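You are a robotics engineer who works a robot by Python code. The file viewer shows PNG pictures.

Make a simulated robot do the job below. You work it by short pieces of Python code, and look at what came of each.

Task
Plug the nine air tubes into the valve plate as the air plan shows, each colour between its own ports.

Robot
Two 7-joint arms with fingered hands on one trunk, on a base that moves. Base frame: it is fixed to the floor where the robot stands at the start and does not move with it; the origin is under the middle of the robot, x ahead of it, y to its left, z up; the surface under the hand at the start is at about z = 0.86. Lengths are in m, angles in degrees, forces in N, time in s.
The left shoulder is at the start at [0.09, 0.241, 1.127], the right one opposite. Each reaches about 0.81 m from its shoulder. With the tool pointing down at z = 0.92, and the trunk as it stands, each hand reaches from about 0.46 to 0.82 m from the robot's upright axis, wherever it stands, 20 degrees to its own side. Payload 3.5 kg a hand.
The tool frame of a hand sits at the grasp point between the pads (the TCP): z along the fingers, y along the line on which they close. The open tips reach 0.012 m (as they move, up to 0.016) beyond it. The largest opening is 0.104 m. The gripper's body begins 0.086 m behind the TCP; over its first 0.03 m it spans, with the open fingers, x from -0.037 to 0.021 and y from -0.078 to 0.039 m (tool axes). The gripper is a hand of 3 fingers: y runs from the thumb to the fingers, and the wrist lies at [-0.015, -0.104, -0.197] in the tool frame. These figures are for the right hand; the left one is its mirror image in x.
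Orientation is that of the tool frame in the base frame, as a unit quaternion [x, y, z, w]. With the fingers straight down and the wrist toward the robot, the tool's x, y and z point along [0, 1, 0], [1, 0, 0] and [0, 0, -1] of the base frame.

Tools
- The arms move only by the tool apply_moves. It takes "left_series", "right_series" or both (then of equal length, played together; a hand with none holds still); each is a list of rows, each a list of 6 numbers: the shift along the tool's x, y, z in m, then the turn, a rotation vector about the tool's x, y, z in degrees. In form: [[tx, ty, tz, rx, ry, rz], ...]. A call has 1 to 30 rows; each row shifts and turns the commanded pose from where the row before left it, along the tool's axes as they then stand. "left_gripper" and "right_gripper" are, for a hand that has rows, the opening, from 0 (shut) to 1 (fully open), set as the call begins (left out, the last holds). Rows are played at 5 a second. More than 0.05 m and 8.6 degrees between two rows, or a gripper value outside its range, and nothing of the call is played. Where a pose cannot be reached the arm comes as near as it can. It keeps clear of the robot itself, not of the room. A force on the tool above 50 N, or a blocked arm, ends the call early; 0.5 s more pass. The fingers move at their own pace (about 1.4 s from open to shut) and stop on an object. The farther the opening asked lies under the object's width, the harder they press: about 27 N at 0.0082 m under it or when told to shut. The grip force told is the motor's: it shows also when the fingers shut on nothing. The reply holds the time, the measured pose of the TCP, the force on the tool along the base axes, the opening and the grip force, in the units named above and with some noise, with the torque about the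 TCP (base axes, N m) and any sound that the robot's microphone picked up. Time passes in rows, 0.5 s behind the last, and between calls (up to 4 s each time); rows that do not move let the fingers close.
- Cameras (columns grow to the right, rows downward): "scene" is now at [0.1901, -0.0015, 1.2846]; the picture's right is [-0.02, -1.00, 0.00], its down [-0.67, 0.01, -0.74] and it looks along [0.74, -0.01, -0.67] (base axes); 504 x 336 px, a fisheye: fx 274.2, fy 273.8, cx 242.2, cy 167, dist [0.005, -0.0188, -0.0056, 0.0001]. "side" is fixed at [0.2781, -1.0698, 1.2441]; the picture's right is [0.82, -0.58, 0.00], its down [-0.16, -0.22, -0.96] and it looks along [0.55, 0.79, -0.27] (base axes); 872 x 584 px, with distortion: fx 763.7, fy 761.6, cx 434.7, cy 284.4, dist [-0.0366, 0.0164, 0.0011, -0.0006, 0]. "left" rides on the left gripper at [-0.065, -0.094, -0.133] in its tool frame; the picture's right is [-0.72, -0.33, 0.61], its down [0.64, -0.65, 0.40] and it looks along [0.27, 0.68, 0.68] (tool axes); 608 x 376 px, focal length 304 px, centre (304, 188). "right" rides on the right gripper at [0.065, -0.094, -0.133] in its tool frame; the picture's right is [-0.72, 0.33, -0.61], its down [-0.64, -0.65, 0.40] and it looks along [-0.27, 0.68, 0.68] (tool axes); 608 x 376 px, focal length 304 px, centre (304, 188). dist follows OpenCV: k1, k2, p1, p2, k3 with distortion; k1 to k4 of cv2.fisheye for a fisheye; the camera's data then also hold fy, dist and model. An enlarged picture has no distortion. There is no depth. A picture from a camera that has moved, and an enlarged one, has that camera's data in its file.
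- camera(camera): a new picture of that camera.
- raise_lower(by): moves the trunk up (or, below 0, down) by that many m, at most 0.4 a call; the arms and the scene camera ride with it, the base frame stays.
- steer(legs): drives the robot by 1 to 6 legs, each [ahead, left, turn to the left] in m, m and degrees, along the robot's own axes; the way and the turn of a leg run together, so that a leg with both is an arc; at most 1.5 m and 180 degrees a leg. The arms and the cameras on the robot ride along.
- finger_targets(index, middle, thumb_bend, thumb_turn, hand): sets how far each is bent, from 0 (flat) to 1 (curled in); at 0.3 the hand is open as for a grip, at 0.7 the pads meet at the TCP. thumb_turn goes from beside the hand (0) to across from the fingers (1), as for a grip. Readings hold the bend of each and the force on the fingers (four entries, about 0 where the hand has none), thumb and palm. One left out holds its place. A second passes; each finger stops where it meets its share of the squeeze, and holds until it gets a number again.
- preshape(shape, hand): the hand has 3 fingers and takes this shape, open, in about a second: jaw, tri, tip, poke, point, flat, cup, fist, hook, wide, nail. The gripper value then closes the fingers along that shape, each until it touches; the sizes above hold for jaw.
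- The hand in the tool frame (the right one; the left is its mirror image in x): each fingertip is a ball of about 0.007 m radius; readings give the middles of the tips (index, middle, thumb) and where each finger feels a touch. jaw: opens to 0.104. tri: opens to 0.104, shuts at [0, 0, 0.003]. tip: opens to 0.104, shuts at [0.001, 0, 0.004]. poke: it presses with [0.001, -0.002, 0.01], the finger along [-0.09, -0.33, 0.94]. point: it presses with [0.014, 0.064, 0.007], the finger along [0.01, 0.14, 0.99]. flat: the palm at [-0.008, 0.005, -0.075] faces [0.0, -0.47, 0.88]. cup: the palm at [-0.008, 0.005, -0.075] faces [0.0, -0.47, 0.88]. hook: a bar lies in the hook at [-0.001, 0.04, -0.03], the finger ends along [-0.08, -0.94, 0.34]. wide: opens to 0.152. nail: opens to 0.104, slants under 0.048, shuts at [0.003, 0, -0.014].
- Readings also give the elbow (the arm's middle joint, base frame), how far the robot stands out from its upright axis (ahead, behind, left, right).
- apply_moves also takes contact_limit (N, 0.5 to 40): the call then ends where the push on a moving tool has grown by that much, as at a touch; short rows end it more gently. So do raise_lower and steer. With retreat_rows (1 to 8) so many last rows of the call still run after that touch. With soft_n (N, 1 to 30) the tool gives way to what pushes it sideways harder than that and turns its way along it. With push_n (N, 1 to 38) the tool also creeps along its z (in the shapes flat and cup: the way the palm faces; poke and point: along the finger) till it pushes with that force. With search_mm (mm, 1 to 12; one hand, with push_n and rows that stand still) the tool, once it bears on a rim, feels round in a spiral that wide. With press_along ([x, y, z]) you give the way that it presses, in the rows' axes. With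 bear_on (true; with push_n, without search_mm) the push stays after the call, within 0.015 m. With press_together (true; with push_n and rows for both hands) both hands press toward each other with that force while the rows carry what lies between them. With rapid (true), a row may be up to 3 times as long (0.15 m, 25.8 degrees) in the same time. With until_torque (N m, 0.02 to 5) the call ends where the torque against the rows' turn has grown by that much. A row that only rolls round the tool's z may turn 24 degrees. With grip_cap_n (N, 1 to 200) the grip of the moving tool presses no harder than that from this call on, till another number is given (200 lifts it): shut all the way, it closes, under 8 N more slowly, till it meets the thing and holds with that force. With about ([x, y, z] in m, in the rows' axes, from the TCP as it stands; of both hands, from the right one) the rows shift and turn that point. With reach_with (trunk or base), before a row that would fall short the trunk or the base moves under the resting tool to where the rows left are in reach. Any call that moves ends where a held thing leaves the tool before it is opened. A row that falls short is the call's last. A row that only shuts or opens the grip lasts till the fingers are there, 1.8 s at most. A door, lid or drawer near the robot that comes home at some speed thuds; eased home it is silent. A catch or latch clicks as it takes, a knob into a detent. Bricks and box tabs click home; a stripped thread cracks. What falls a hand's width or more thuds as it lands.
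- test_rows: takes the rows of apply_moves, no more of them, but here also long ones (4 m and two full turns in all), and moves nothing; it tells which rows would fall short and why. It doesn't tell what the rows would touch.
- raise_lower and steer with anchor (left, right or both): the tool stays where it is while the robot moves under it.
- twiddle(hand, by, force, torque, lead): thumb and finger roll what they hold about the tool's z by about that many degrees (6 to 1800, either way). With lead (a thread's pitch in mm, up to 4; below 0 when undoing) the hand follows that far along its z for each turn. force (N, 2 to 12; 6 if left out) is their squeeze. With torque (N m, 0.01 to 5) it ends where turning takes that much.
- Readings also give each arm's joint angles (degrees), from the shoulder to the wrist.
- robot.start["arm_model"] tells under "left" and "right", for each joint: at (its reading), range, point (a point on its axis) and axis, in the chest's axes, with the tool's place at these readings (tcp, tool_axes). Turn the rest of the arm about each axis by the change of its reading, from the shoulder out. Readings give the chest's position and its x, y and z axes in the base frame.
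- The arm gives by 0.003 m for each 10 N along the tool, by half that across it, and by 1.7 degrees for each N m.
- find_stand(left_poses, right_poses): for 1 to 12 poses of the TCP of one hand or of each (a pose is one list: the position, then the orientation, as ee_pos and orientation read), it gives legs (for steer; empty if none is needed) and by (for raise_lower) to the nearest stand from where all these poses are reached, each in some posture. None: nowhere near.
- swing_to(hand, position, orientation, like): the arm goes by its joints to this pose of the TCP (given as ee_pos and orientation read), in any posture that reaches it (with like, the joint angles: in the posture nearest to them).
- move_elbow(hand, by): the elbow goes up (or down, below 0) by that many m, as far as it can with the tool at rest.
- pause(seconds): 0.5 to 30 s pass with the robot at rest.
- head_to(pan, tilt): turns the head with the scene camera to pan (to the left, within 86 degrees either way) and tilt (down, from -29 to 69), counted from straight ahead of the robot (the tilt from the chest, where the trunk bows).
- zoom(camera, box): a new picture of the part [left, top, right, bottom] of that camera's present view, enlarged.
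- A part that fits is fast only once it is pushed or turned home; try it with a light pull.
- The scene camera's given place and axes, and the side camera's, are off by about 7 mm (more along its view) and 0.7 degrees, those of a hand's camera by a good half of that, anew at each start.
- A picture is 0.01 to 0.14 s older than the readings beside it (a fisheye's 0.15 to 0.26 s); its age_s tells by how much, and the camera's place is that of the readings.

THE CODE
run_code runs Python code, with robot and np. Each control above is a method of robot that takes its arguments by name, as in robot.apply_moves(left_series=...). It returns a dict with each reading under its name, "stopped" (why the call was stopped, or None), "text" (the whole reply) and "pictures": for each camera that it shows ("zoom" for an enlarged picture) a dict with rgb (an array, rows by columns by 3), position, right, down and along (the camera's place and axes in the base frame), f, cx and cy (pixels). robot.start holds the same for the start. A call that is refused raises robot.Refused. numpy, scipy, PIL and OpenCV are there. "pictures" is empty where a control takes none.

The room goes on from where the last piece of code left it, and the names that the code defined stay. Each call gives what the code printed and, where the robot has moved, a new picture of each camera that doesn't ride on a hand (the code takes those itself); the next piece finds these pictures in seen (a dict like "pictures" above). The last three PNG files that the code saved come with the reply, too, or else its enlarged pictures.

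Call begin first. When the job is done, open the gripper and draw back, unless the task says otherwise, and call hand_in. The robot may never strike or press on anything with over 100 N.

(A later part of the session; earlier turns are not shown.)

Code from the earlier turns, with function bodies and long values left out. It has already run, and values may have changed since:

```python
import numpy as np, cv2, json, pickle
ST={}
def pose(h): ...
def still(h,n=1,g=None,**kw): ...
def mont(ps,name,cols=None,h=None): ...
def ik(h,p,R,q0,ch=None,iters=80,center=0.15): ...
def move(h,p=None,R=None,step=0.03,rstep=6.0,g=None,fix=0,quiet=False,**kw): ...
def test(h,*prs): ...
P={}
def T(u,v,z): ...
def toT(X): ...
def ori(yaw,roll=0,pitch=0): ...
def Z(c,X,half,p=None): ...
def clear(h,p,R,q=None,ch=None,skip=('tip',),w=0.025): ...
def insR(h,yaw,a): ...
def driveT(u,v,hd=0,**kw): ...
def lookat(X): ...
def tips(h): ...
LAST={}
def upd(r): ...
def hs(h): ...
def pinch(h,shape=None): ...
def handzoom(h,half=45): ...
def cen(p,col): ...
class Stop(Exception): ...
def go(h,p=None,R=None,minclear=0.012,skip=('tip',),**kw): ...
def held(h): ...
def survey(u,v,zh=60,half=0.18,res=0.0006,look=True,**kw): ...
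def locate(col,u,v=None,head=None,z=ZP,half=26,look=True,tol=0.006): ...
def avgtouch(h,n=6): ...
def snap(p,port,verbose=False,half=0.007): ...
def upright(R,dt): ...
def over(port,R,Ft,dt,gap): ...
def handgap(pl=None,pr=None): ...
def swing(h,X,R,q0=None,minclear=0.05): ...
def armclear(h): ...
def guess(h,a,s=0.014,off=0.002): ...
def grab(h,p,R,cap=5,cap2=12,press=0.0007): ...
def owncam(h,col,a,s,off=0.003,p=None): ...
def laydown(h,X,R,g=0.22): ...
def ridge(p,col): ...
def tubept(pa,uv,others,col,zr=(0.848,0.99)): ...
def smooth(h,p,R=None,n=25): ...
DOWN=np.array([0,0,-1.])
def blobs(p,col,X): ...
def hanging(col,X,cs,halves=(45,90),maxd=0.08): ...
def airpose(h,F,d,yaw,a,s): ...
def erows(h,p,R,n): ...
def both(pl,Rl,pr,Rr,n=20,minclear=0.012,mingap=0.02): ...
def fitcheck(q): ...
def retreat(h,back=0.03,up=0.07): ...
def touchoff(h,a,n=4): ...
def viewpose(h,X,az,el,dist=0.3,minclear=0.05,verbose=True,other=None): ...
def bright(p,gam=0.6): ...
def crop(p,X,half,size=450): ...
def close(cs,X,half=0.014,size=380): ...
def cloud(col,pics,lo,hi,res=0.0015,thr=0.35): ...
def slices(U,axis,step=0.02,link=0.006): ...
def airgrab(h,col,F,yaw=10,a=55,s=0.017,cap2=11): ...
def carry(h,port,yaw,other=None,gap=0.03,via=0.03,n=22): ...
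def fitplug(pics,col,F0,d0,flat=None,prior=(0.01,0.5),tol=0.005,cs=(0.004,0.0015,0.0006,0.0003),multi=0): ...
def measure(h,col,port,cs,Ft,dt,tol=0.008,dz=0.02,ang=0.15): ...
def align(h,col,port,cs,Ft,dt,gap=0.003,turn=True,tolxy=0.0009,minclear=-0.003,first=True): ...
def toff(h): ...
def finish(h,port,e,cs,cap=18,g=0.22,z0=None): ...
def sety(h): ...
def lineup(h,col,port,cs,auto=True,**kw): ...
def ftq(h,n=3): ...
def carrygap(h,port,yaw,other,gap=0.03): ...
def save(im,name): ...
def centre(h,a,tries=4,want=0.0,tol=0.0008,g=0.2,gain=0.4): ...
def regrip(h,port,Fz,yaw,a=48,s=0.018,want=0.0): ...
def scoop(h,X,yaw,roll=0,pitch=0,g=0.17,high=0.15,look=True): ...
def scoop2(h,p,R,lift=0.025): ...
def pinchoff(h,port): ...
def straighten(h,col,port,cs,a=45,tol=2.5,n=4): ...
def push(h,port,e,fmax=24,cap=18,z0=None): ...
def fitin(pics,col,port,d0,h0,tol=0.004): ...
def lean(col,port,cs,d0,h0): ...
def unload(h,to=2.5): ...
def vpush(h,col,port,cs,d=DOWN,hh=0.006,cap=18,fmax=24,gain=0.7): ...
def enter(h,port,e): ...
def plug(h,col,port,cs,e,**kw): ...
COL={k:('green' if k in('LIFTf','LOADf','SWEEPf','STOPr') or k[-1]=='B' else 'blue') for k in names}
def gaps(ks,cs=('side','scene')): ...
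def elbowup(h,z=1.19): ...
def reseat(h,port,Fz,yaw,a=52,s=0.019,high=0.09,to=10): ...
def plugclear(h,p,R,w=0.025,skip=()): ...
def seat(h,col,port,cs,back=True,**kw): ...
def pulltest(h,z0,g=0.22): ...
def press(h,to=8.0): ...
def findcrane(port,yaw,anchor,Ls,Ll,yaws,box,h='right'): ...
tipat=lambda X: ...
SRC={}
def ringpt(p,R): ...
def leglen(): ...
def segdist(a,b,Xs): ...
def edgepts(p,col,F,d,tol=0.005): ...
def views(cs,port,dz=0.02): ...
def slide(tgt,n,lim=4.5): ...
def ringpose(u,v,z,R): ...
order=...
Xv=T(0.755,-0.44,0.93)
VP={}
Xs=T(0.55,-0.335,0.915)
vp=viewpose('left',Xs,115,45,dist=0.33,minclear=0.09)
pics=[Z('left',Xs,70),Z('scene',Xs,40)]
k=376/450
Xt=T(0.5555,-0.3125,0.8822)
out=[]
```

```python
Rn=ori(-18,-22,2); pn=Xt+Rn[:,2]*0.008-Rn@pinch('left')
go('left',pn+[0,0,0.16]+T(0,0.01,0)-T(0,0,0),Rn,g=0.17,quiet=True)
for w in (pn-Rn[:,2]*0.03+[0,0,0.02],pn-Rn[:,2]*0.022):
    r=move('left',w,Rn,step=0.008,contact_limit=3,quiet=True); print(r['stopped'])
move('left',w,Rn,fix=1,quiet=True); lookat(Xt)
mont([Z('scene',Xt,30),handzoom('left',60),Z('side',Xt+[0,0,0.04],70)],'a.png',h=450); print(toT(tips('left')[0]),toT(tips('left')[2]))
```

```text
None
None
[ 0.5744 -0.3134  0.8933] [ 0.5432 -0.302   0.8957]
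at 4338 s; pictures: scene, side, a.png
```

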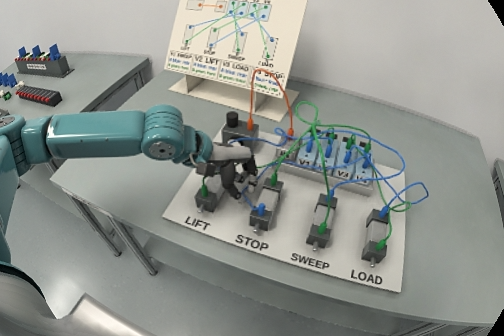

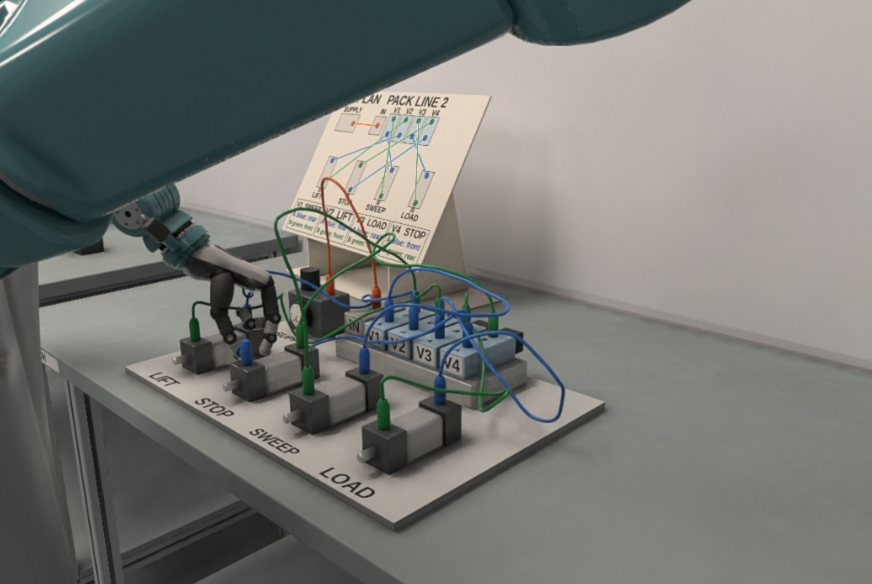

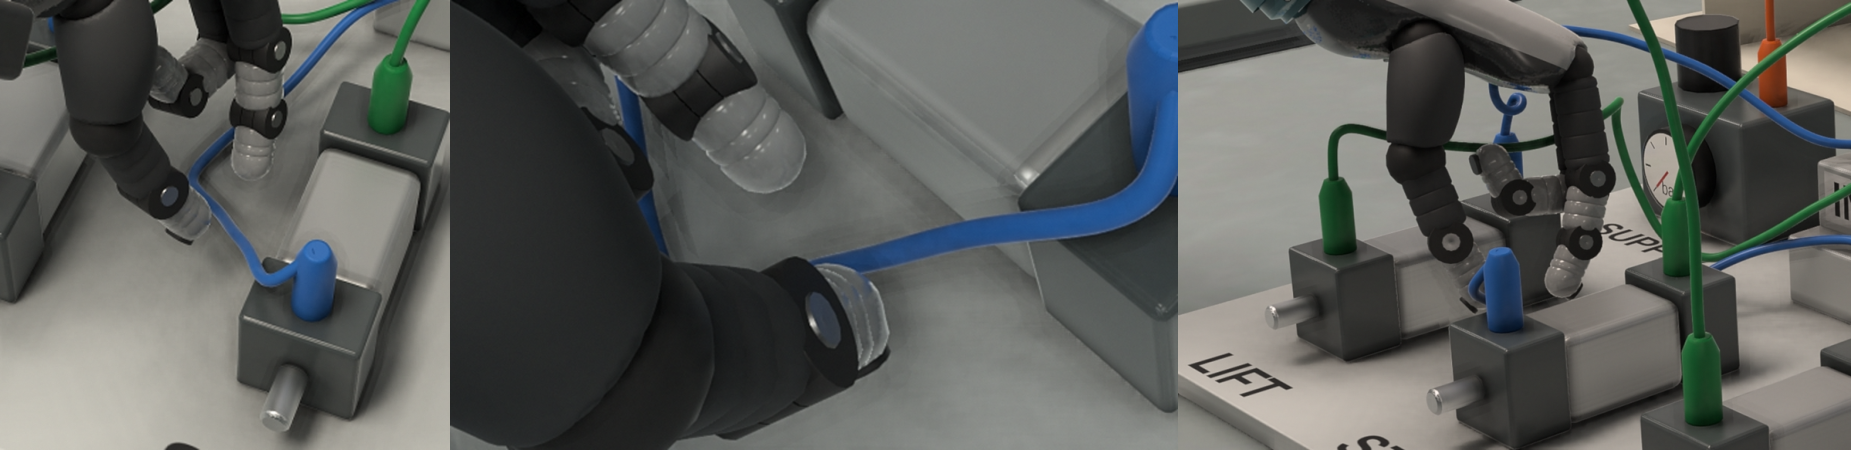

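```python
pn2=pn+T(-0.001,0,-0.001)-T(0,0,0)
r=move('left',pn2,Rn,step=0.003,contact_limit=3,quiet=True); print(r['stopped'],toT(tips('left')[0]),toT(tips('left')[2]))
im=[Z('scene',Xt,20)]
still('left',10,g=0.0,grip_cap_n=5); print(hs('left')); im+=[Z('scene',Xt,20)]
p0,R0=pose('left'); r=move('left',p0+[0,0,0.018],R0,step=0.003,contact_limit=3,quiet=True); print(r['stopped'])
mont(im+[Z('scene',Xt,20),handzoom('left',60)],'a.png',h=400); print(hs('left'))
```

```text
None [ 0.567  -0.3195  0.8716] [ 0.536  -0.3077  0.874 ]
t=4342.4 w=0.0 ff=5.2 F=[-0.1, 0.1, -0.03] ffs=[0.0, 0.0, 0.0] tips=[-0.0018, 0.0031, 0.0039],[0.0001, -0.0049, 0.0042] touch=None
None
t=4344.1 w=0.0 ff=5.0 F=[0.2, 0.1, -0.6] ffs=[0.1, 0.0, 0.0] tips=[-0.0018, 0.0031, 0.0039],[0.0001, -0.0049, 0.0042] touch=None
at 4344 s; pictures: scene, side, a.png
```

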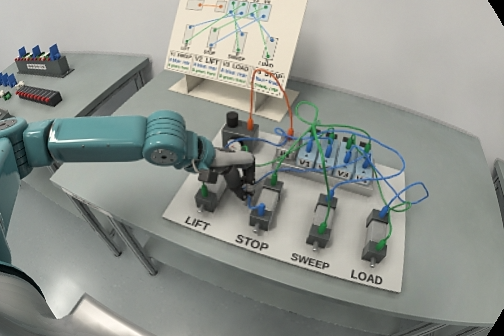

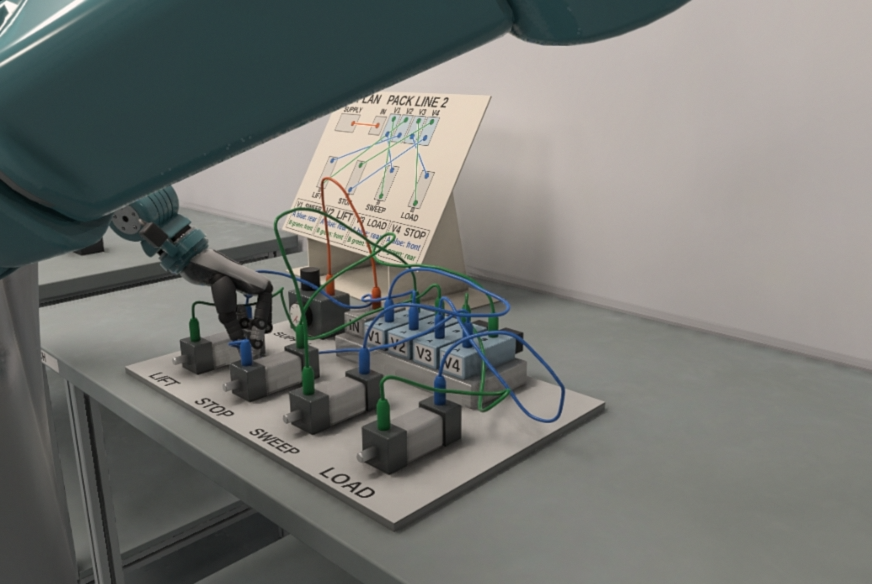

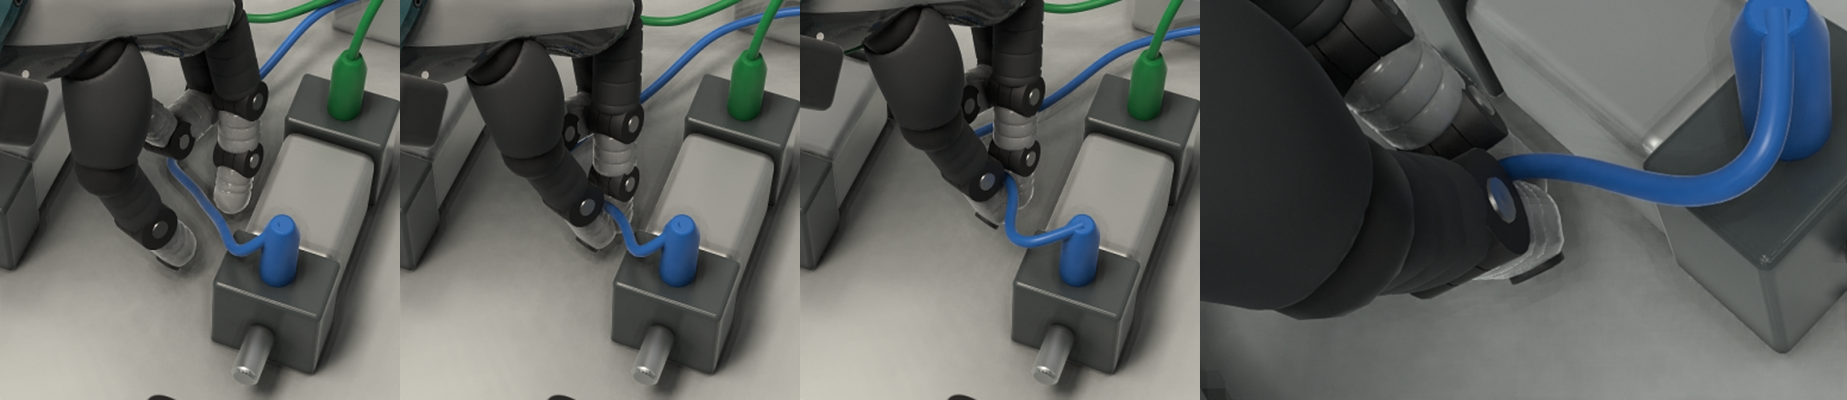

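```python
im=[]
for w in ((0.556,-0.308,0.915),(0.556,-0.312,0.945),(0.550,-0.325,0.972)):
    r=move('left',T(*w)-R0@pinch('left'),R0,step=0.004,contact_limit=3,quiet=True); still('left',2); print(r['stopped'],LAST['left_mean force'])
    im+=[Z('side',P['STOPf']+[0,0,0.05],60)]
    if r['stopped']: break
mont(im+[Z('scene',T(0.58,-0.36,0.93),50)],'a.png',cols=2,h=450)
```

```text
None [0.18, -0.14, -0.03]
None [0.13, 0.2, -0.26]
None [-0.19, 0.06, -0.44]
at 4351 s; pictures: scene, side, a.png
```

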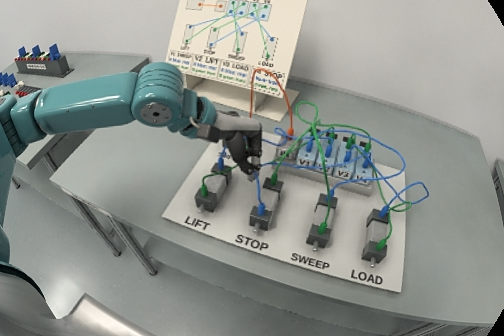

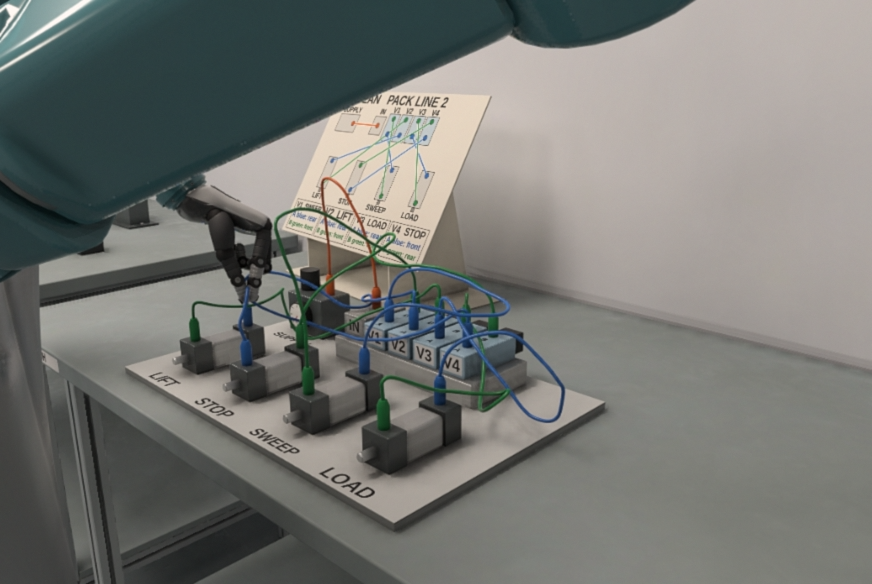

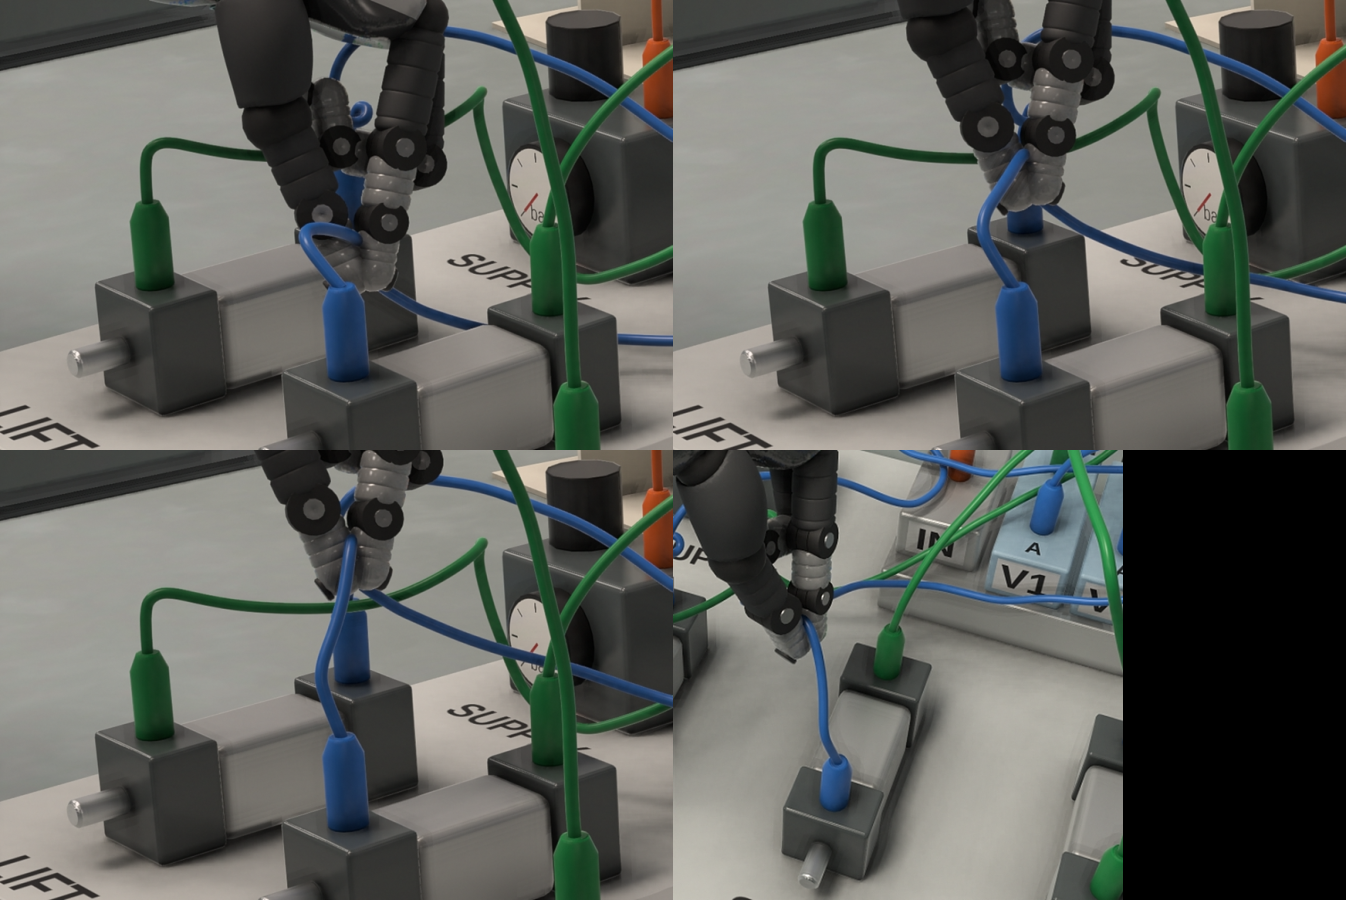

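```python
r=move('left',T(0.553,-0.365,0.974)-R0@pinch('left'),R0,step=0.004,contact_limit=3,quiet=True); still('left',2); print(r['stopped'],LAST['left_mean force'])
im=[Z('side',P['STOPf']+[0,0,0.05],60)]
still('left',6,g=0.25); p0,_=pose('left')
r=move('left',p0-R0[:,2]*0.04+T(-0.01,0.01,0)-T(0,0,0),R0,step=0.006,contact_limit=3,quiet=True); print(r['stopped'])
r=move('left',p0+T(-0.02,0.10,0.2)-T(0,0,0),R0,step=0.02,contact_limit=4,quiet=True); print(r['stopped'])
upd(robot.pause(seconds=10))
mont(im+[Z('side',P['STOPf']+[0,0,0.05],60),Z('scene',T(0.58,-0.36,0.93),50)],'a.png',h=450)
```

```text
None [-0.11, 0.45, -0.24]
None
None
at 4377 s; pictures: scene, side, a.png
```

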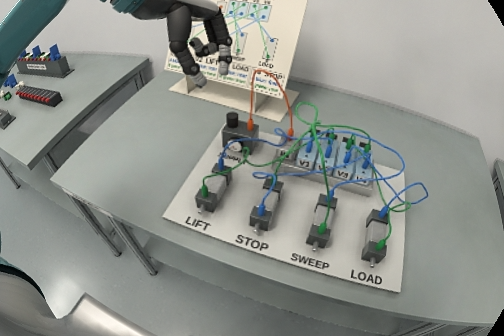

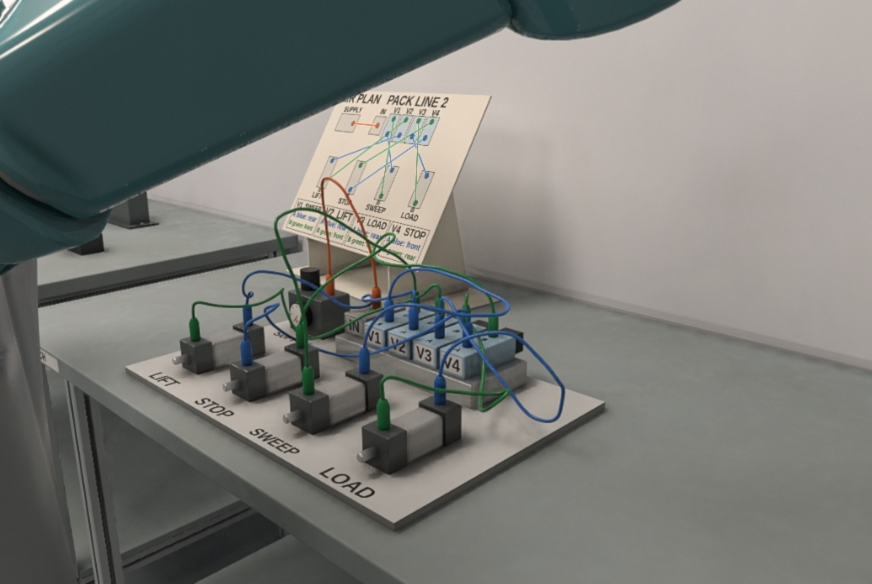

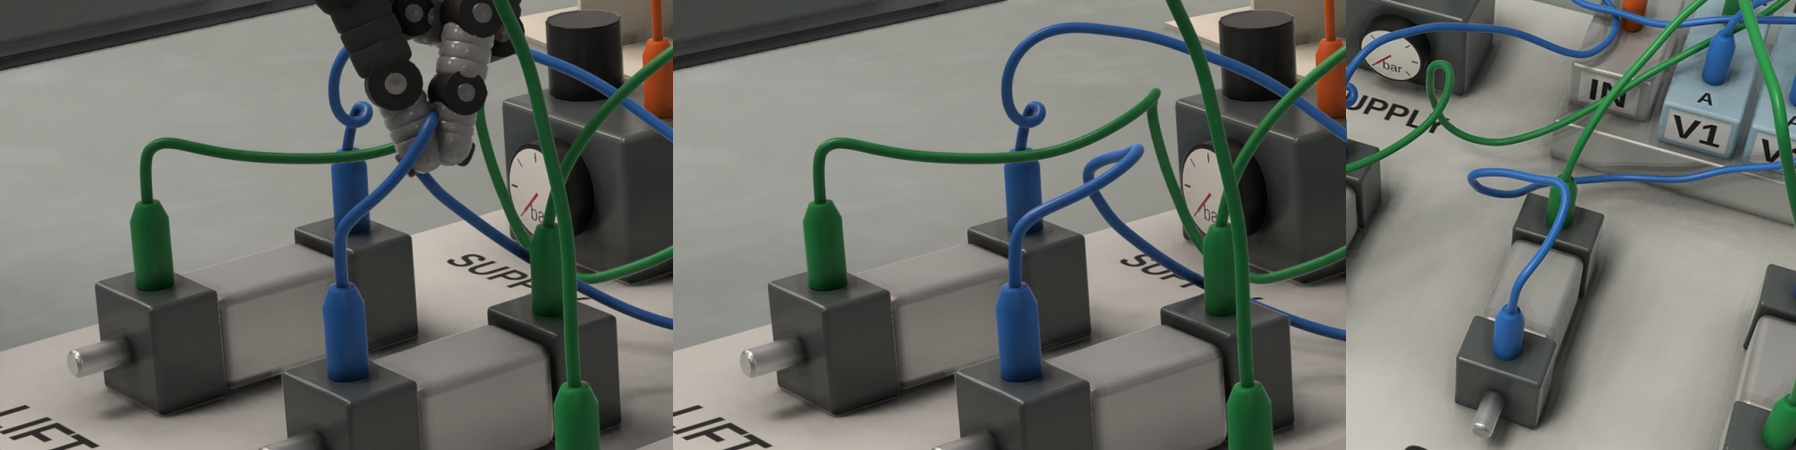

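```python
go('left',T(0.55,-0.22,1.27),ori(-25,-10,-10),quiet=True)
driveT(0.10,-0.30)
F=P['V1B']+[0,0,0.001]; p,R,nv=airpose('right',F,DOWN,20,52,0.018)
ways=[p+T(*w)-T(0,0,0) for w in ((0.028,-0.045,0.19),(0.028,-0.035,0.06),(0.012,-0.028,0.048),(0.003,-0.009,0.02),(0,0,0))]
print(test('right',*[(w,R) for w in ways]).split('\n')[0][:100],[plugclear('right',w,R,skip=('V1B',)) for w in ways])
lookat(F); mont([Z('scene',F+[0,0,0.05],45),Z('side',F+[0,0,0.05],90)],'a.png',h=500)
```

```text
base [ 0.1006 -0.2977] 0.9
every row is in reach [(0.1705, 'tip', 'V2B'), (0.0411, 'tip', 'V2B'), (0.0299, 'tip', 'V2B'), (0.0227, 'tip', 'V2B'), (0.0148, 'mid', 'V2B')]
at 4382 s; pictures: scene, side, a.png
```

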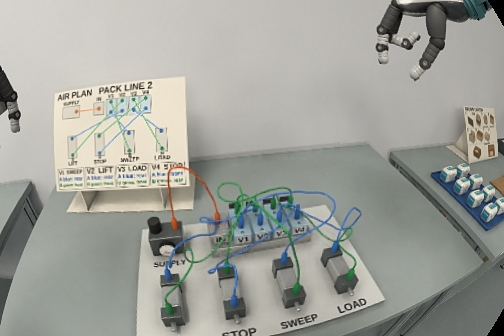

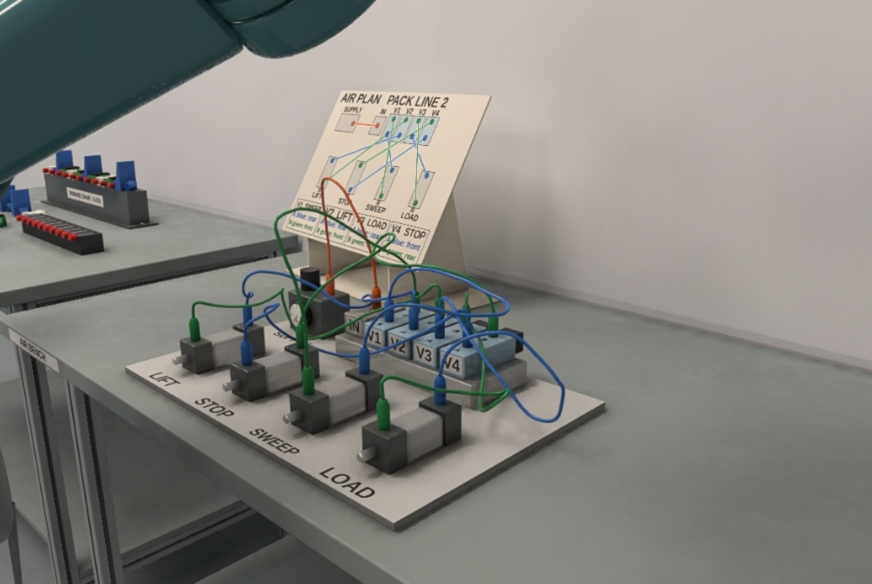

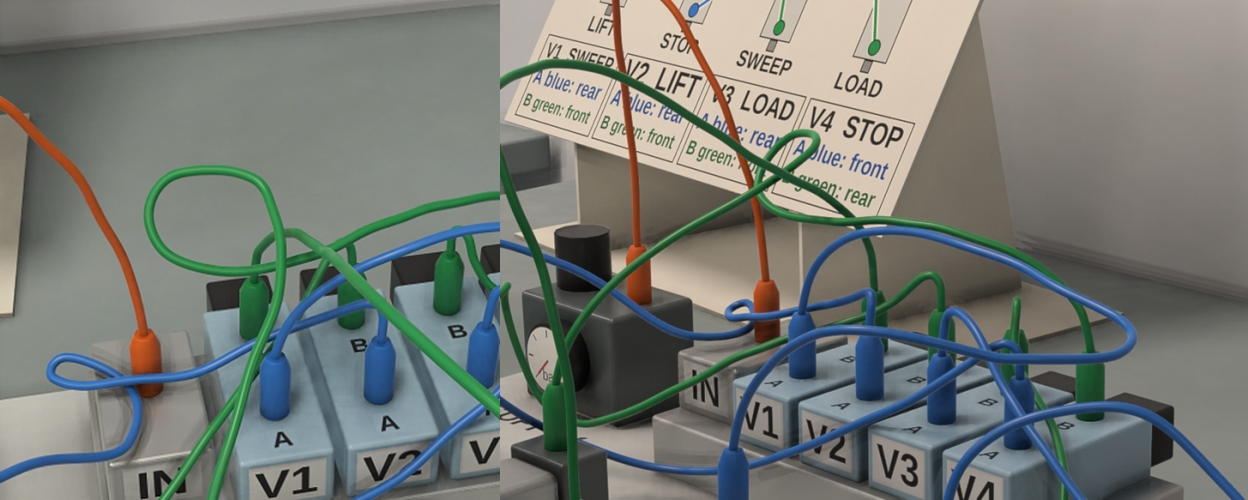

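```python
go('right',T(0.66,-0.55,1.22),R,g=0.22,quiet=True); go('right',ways[0],R,quiet=True)
for w in ways[1:]:
    r=move('right',w,R,step=0.007,contact_limit=4,quiet=True)
    if r['stopped']: raise Stop('touch '+r['stopped'])
move('right',p,R,fix=1,quiet=True)
im=close(['scene'],F+[0,0,0.02],0.04,400)+[handzoom('right')]
still('right',10,g=0.0,grip_cap_n=4); print(hs('right'))
if held('right'):
    centre('right',52,want=0.0,tol=0.0012,gain=0.7,tries=3); print(hs('right'))
mont(im+close(['scene'],F+[0,0,0.02],0.04,400)+[handzoom('right')],'a.png',h=376)
```

```text
t=4399.5 w=0.0056 ff=3.8 F=[-0.14, -0.14, 0.14] ffs=[4.4, 0.0, 4.8] tips=[0.0012, 0.0111, 0.0037],[0.001, -0.0118, 0.0025] touch=[[0.0017, 0.0055, 0.0041], None, [0.0009, -0.007, 0.0038]]
touch off 0.5; t=4401.3 w=0.0056 ff=4.5 F=[-0.14, -0.28, -0.13] ffs=[4.5, 0.0, 4.7] tips=[0.0012, 0.0111, 0.0037],[0.001, -0.0118, 0.0025] touch=[[0.0004, 0.006, 0.0044], None, [0.001, -0.0076, 0.0032]]
at 4401 s; pictures: scene, side, a.png
```

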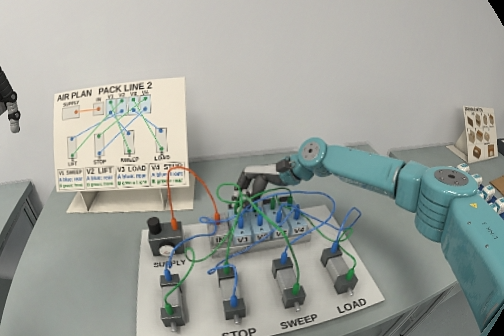

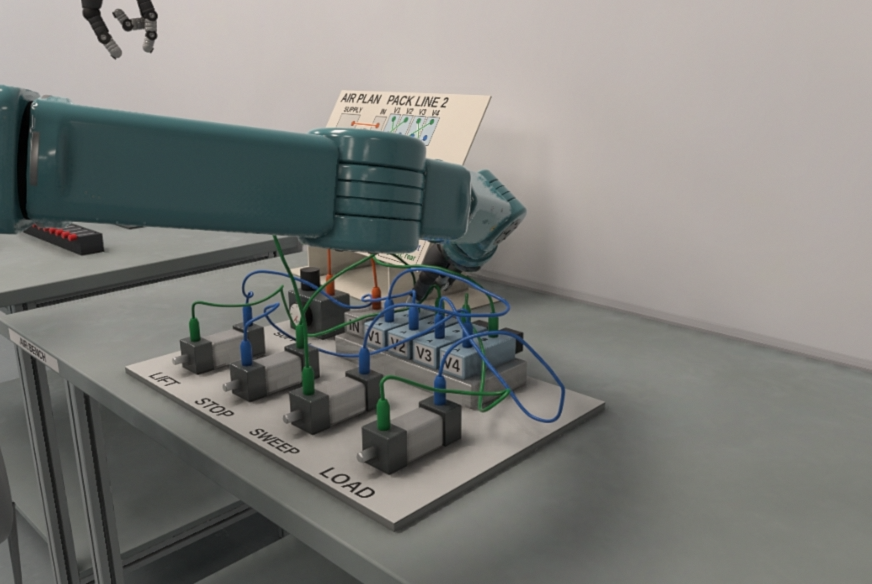

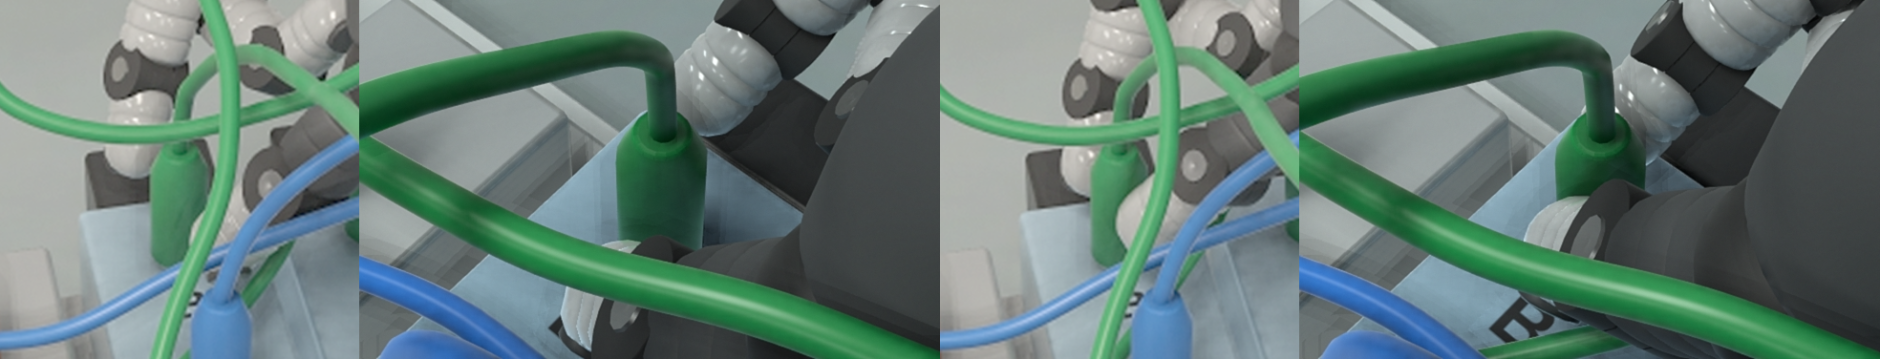

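```python
still('right',4,g=0.0,grip_cap_n=15); still('right',3); press('right',11); still('right',5,g=0.22)
for w in ways[-2::-1]:
    r=move('right',w,R,step=0.007,contact_limit=4,quiet=True)
    if r['stopped']: raise Stop('snag '+r['stopped'])
go('right',T(0.66,-0.56,1.24),R,quiet=True); go('right',T(0.55,-0.62,1.32),ori(30,10,-10),g=0.33,quiet=True)
vp=viewpose('left',Xv,115,27,dist=0.45,minclear=0.09)
go('left',vp[0]+[0,0,0.1],vp[1],g=0.2,quiet=True); go('left',*vp,quiet=True)
ims=[]
for k in ['SUP','IN','V1B','V2B','V3B']:
    im=np.ascontiguousarray(crop(bright(Z('left',P[k]+[0,0,0.008],24)),P[k]+[0,0,0.008],0.016,310)); cv2.putText(im,k,(5,20),0,0.7,(255,255,0),2); ims.append(im)
for k in ['V1A','V1B','V4A','LIFTr','STOPf']:
    im=np.ascontiguousarray(close(['side'],P[k]+[0,0,0.006],0.014,310)[0]); cv2.putText(im,k,(5,20),0,0.7,(255,255,0),2); ims.append(im)
mont(ims,'a.png',cols=5)
```

```text
press 2.9 4.6 5.9 8.3 9.1 10.1 11.9
view [ 0.7224 -0.1373  1.043 ] [ 0.21 -0.36 -0.91] [ 63.  37. -38.  87.  80. -57. -14.] 57 (0.0981, 0.511)
at 4434 s; pictures: scene, side, a.png
```

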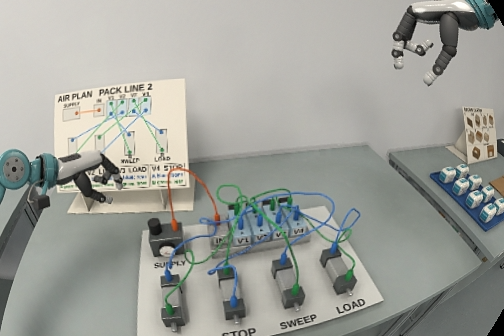

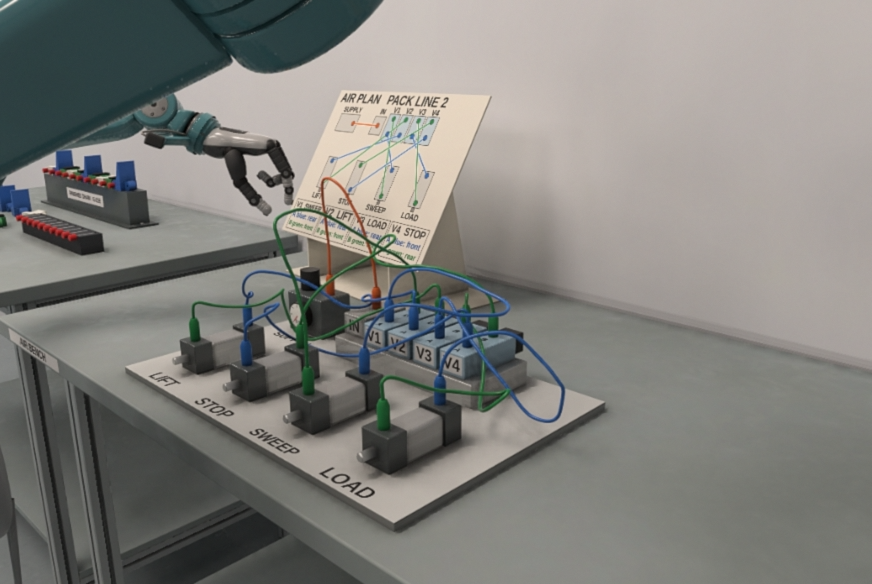

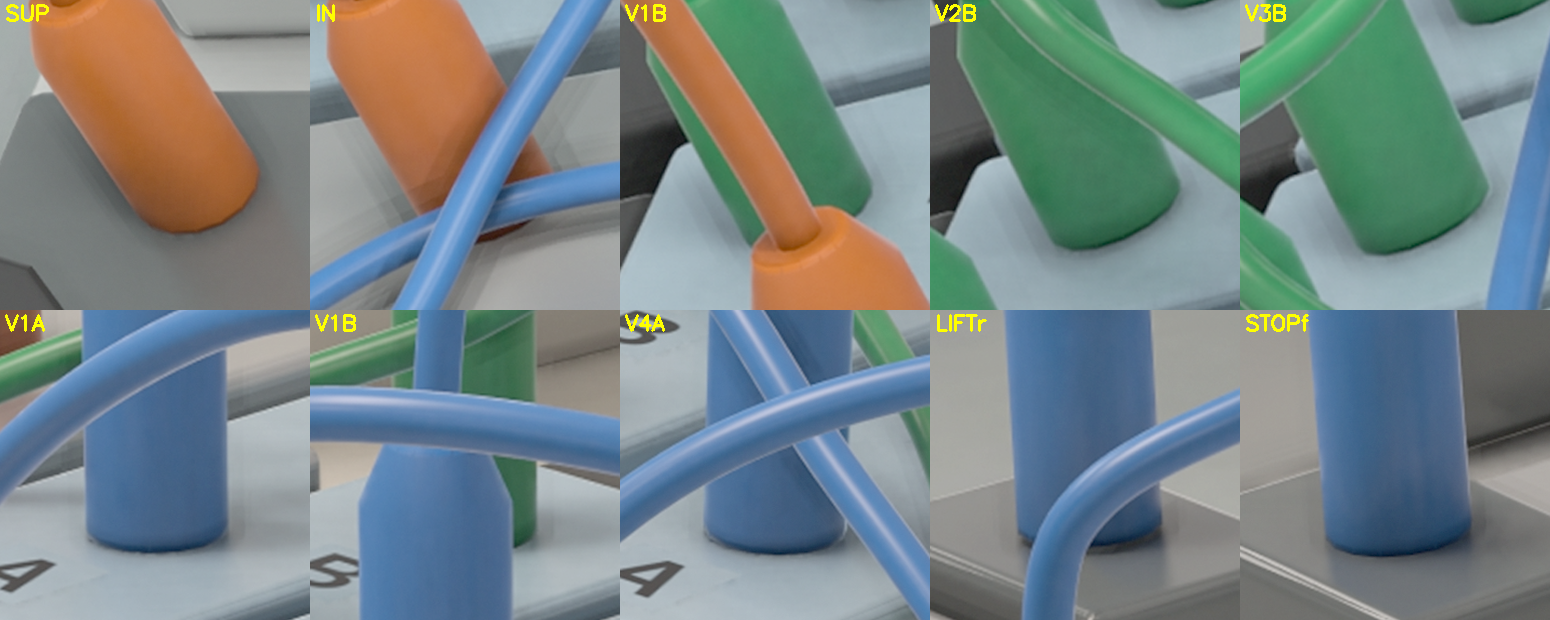

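```python
for yaw in (-15,0,15):
    p2,R2,nv=airpose('left',P['LIFTr'],DOWN,yaw,52,0.019)
    print(yaw,test('left',(p2+[0,0,0.12],R2),(p2,R2)).split('\n')[0][:60],clear('left',p2,R2),plugclear('left',p2,R2,skip=('LIFTr',)))
go('left',T(0.62,-0.14,1.12),insR('left',-8,52),g=0.24,quiet=True)
mont(reseat('left','LIFTr',0.0006,-8,to=11),'a.png',h=380)
```

```text
-15 every row is in reach (0.0253, 'thumb', 'cyl0') (0.0435, 'thumb', 'LIFTf')
0 every row is in reach (0.0253, 'thumb', 'cyl0') (0.0377, 'thumb', 'LIFTf')
15 every row is in reach (0.0253, 'thumb', 'cyl0') (0.0313, 'thumb', 'LIFTf')
touch off -0.3; t=4449.6 w=0.0087 ff=4.3 F=[0.94, -0.3, 0.13] ffs=[4.2, 0.2, 3.4] tips=[-0.0006, 0.0096, 0.0034],[0.0003, -0.014, 0.0024] touch=[[-0.0003, 0.0047, 0.0041], None, [-0.0001, -0.0081, 0.0028]]
press 5.2
at 4463 s; pictures: scene, side, a.png
```

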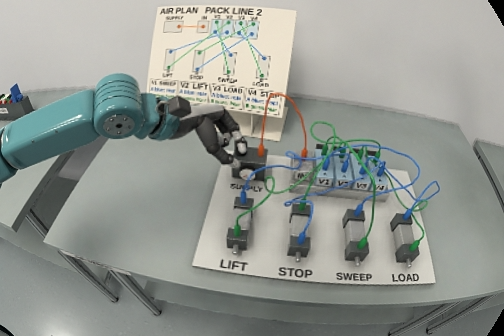

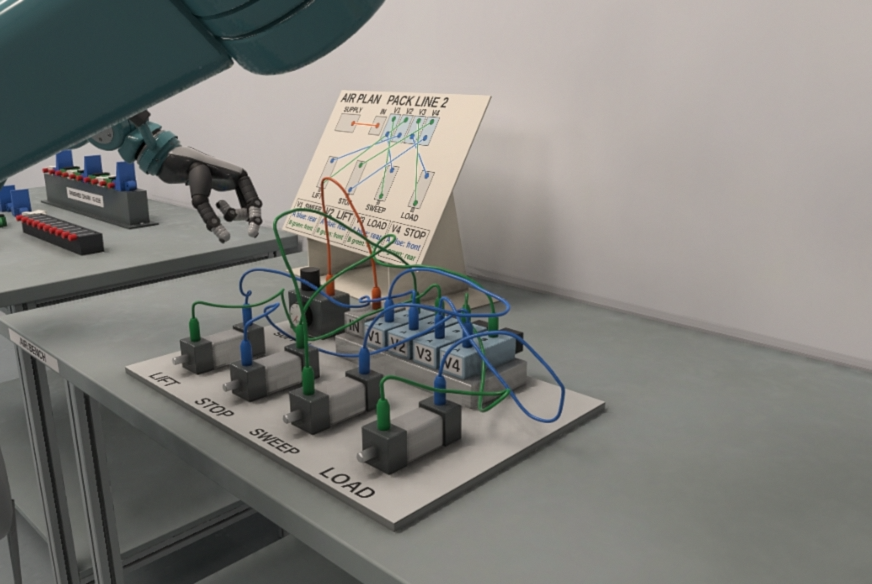

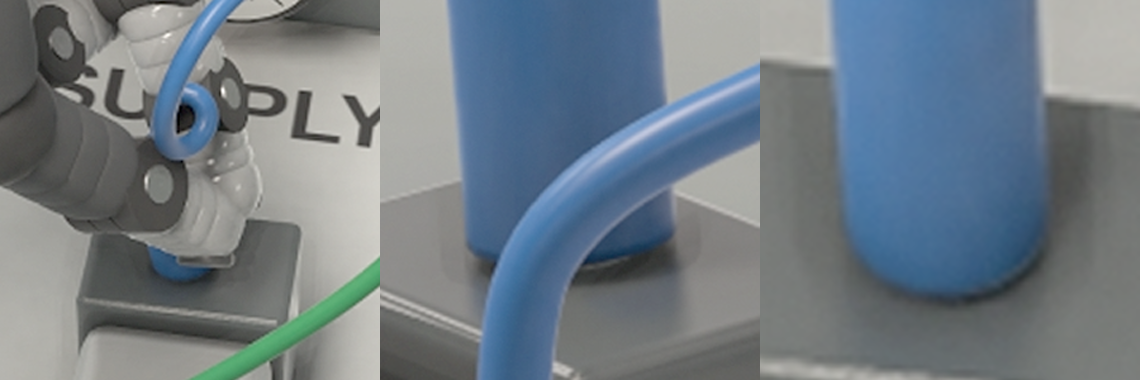

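```python
h='left'; F=P['LIFTr']+[0,0,0.0007]; p,R,nv=airpose(h,F,DOWN,-8,52,0.018); p=p-nv*0.0015; b=p-R[:,2]*0.02
for w in (b,p):
    r=move(h,w,R,step=0.006,contact_limit=5,quiet=True)
    if r['stopped']: raise Stop('touch')
move(h,p,R,fix=1,quiet=True); still(h,10,g=0.0,grip_cap_n=4)
assert held(h)
centre(h,52,want=0.0008,tol=0.0008,gain=0.6,tries=4); print(hs(h))
still(h,4,g=0.0,grip_cap_n=9); still(h,3); print(touchoff(h,52),hs(h))
im=close(['scene','side'],F+[0,0,0.02],0.035,380)
if held(h): press(h,9)
print(hs(h)); im+=close(['scene'],F+[0,0,0.02],0.035,380)+close(['side'],P['LIFTr']+[0,0,0.004],0.012,380)
mont(im,'a.png')
```

```text
touch off -0.6; touch off 0.7; t=4483.7 w=0.0094 ff=4.0 F=[0.97, -0.45, -0.25] ffs=[4.2, 0.0, 3.5] tips=[-0.0011, 0.0119, 0.004],[0.0004, -0.0116, 0.0029] touch=[[-0.0009, 0.0074, 0.0049], None, [0.0001, -0.0064, 0.0037]]
0.001020749657055134 t=4486.5 w=0.0065 ff=9.0 F=[0.98, -0.35, 0.16] ffs=[9.3, 0.0, 8.6] tips=[-0.0011, 0.0113, 0.0038],[0.0004, -0.0116, 0.0029] touch=[[-0.0018, 0.0068, 0.0049], None, [0.0, -0.0055, 0.0026]]
press 2.1 5.8 7.8 8.6 9.1
t=4495.5 w=0.0088 ff=9.4 F=[0.67, -0.3, 1.1] ffs=[9.6, 0.1, 9.1] tips=[-0.0011, 0.0102, 0.0043],[0.0003, -0.0125, 0.0032] touch=[[-0.0004, 0.0057, 0.004], None, [0.0001, -0.0065, 0.0021]]
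at 4496 s; pictures: scene, side, a.png
```

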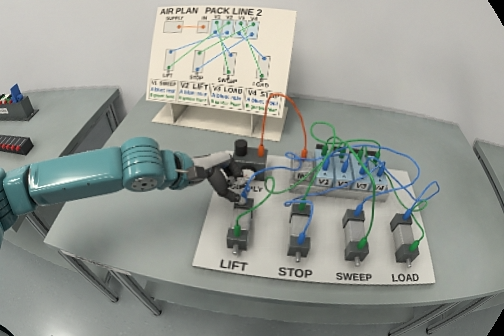

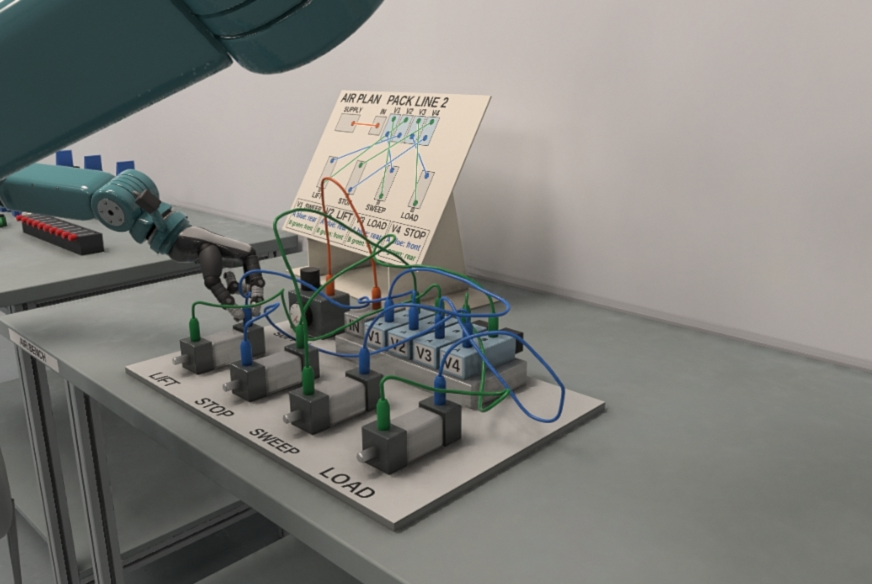

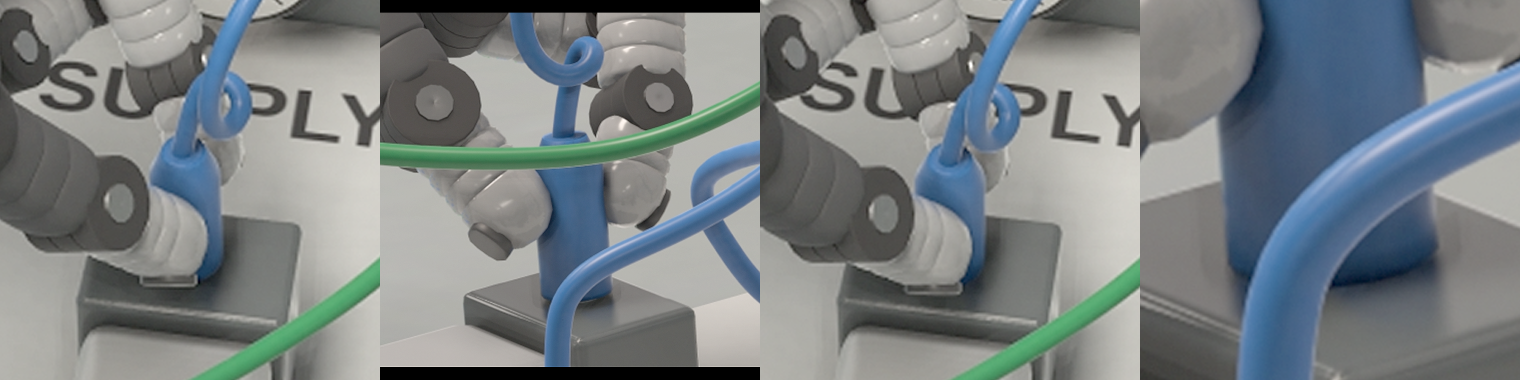

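```python
still(h,5,g=0.24)
for w in (b,b+T(0,0.02,0.03)-T(0,0,0),b+T(0,0.05,0.16)-T(0,0,0)):
    r=move(h,w,R,step=0.008,contact_limit=4,quiet=True)
    if r['stopped']: raise Stop('snag '+r['stopped'])
go('left',T(0.50,-0.02,1.27),ori(-25,-10,-10),g=1.0,quiet=True)
go('right',T(0.52,-0.62,1.33),ori(30,10,-10),g=1.0,quiet=True)
driveT(0.04,-0.40)
r=upd(robot.pause(seconds=30)); print(r['text'][:600])
ims=[]
for k in order:
    im=np.ascontiguousarray(close(['side'],P[k]+[0,0,0.006],0.014,260)[0]); cv2.putText(im,k,(5,20),0,0.7,(255,255,0),2); ims.append(im)
mont(ims,'a.png',cols=6)
ims=[]
for k in order:
    lookat(P[k]); im=np.ascontiguousarray(close(['scene'],P[k]+[0,0,0.014],0.028,260)[0]); cv2.putText(im,k,(5,20),0,0.7,(255,255,0),2); ims.append(im)
mont(ims,'b.png',cols=6)
X=T(0.66,-0.42,0.95); lookat(X); mont([Z('scene',X,100),Z('side',X,200)],'c.png',h=700)
```

```text
base [ 0.0406 -0.4052] -0.1
time: 4542.7
left_ee_pos: [0.4597, -0.0432, 1.2703]
left_orientation: [0.785, 0.606, -0.013, 0.124]
left_force: [0.1, 0.3, -0.2]
left_mean force: [0.02, -0.04, 0.0]
left_wrist_torque: [0.0, -0.01, -0.01]
left_gripper_width: 0.0969
left_finger_force: 0.1
left_shape: tip
left_bend: [0.31, 0.93, 0.31, 0.97]
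left_finger forces: [0.1, 0.0, 0.0, 0.0, 0.0, 0.0]
left_fingertips: [[-0.0003, 0.0578, 0.002], [0.0097, -0.0039, -0.0465], [0.0003, -0.0585, 0.0024]]
left_joint angles: [113.6, 74.0, -55.1, 114.8, 107.3, -85.4, 27.7]
left_elbow: [0.1795, 0.1575, 1.2445]
right_ee_pos: [0.582, -0.6313, 1.329]
ri
at 4578 s; pictures: scene, side, a.png, b.png, c.png
```

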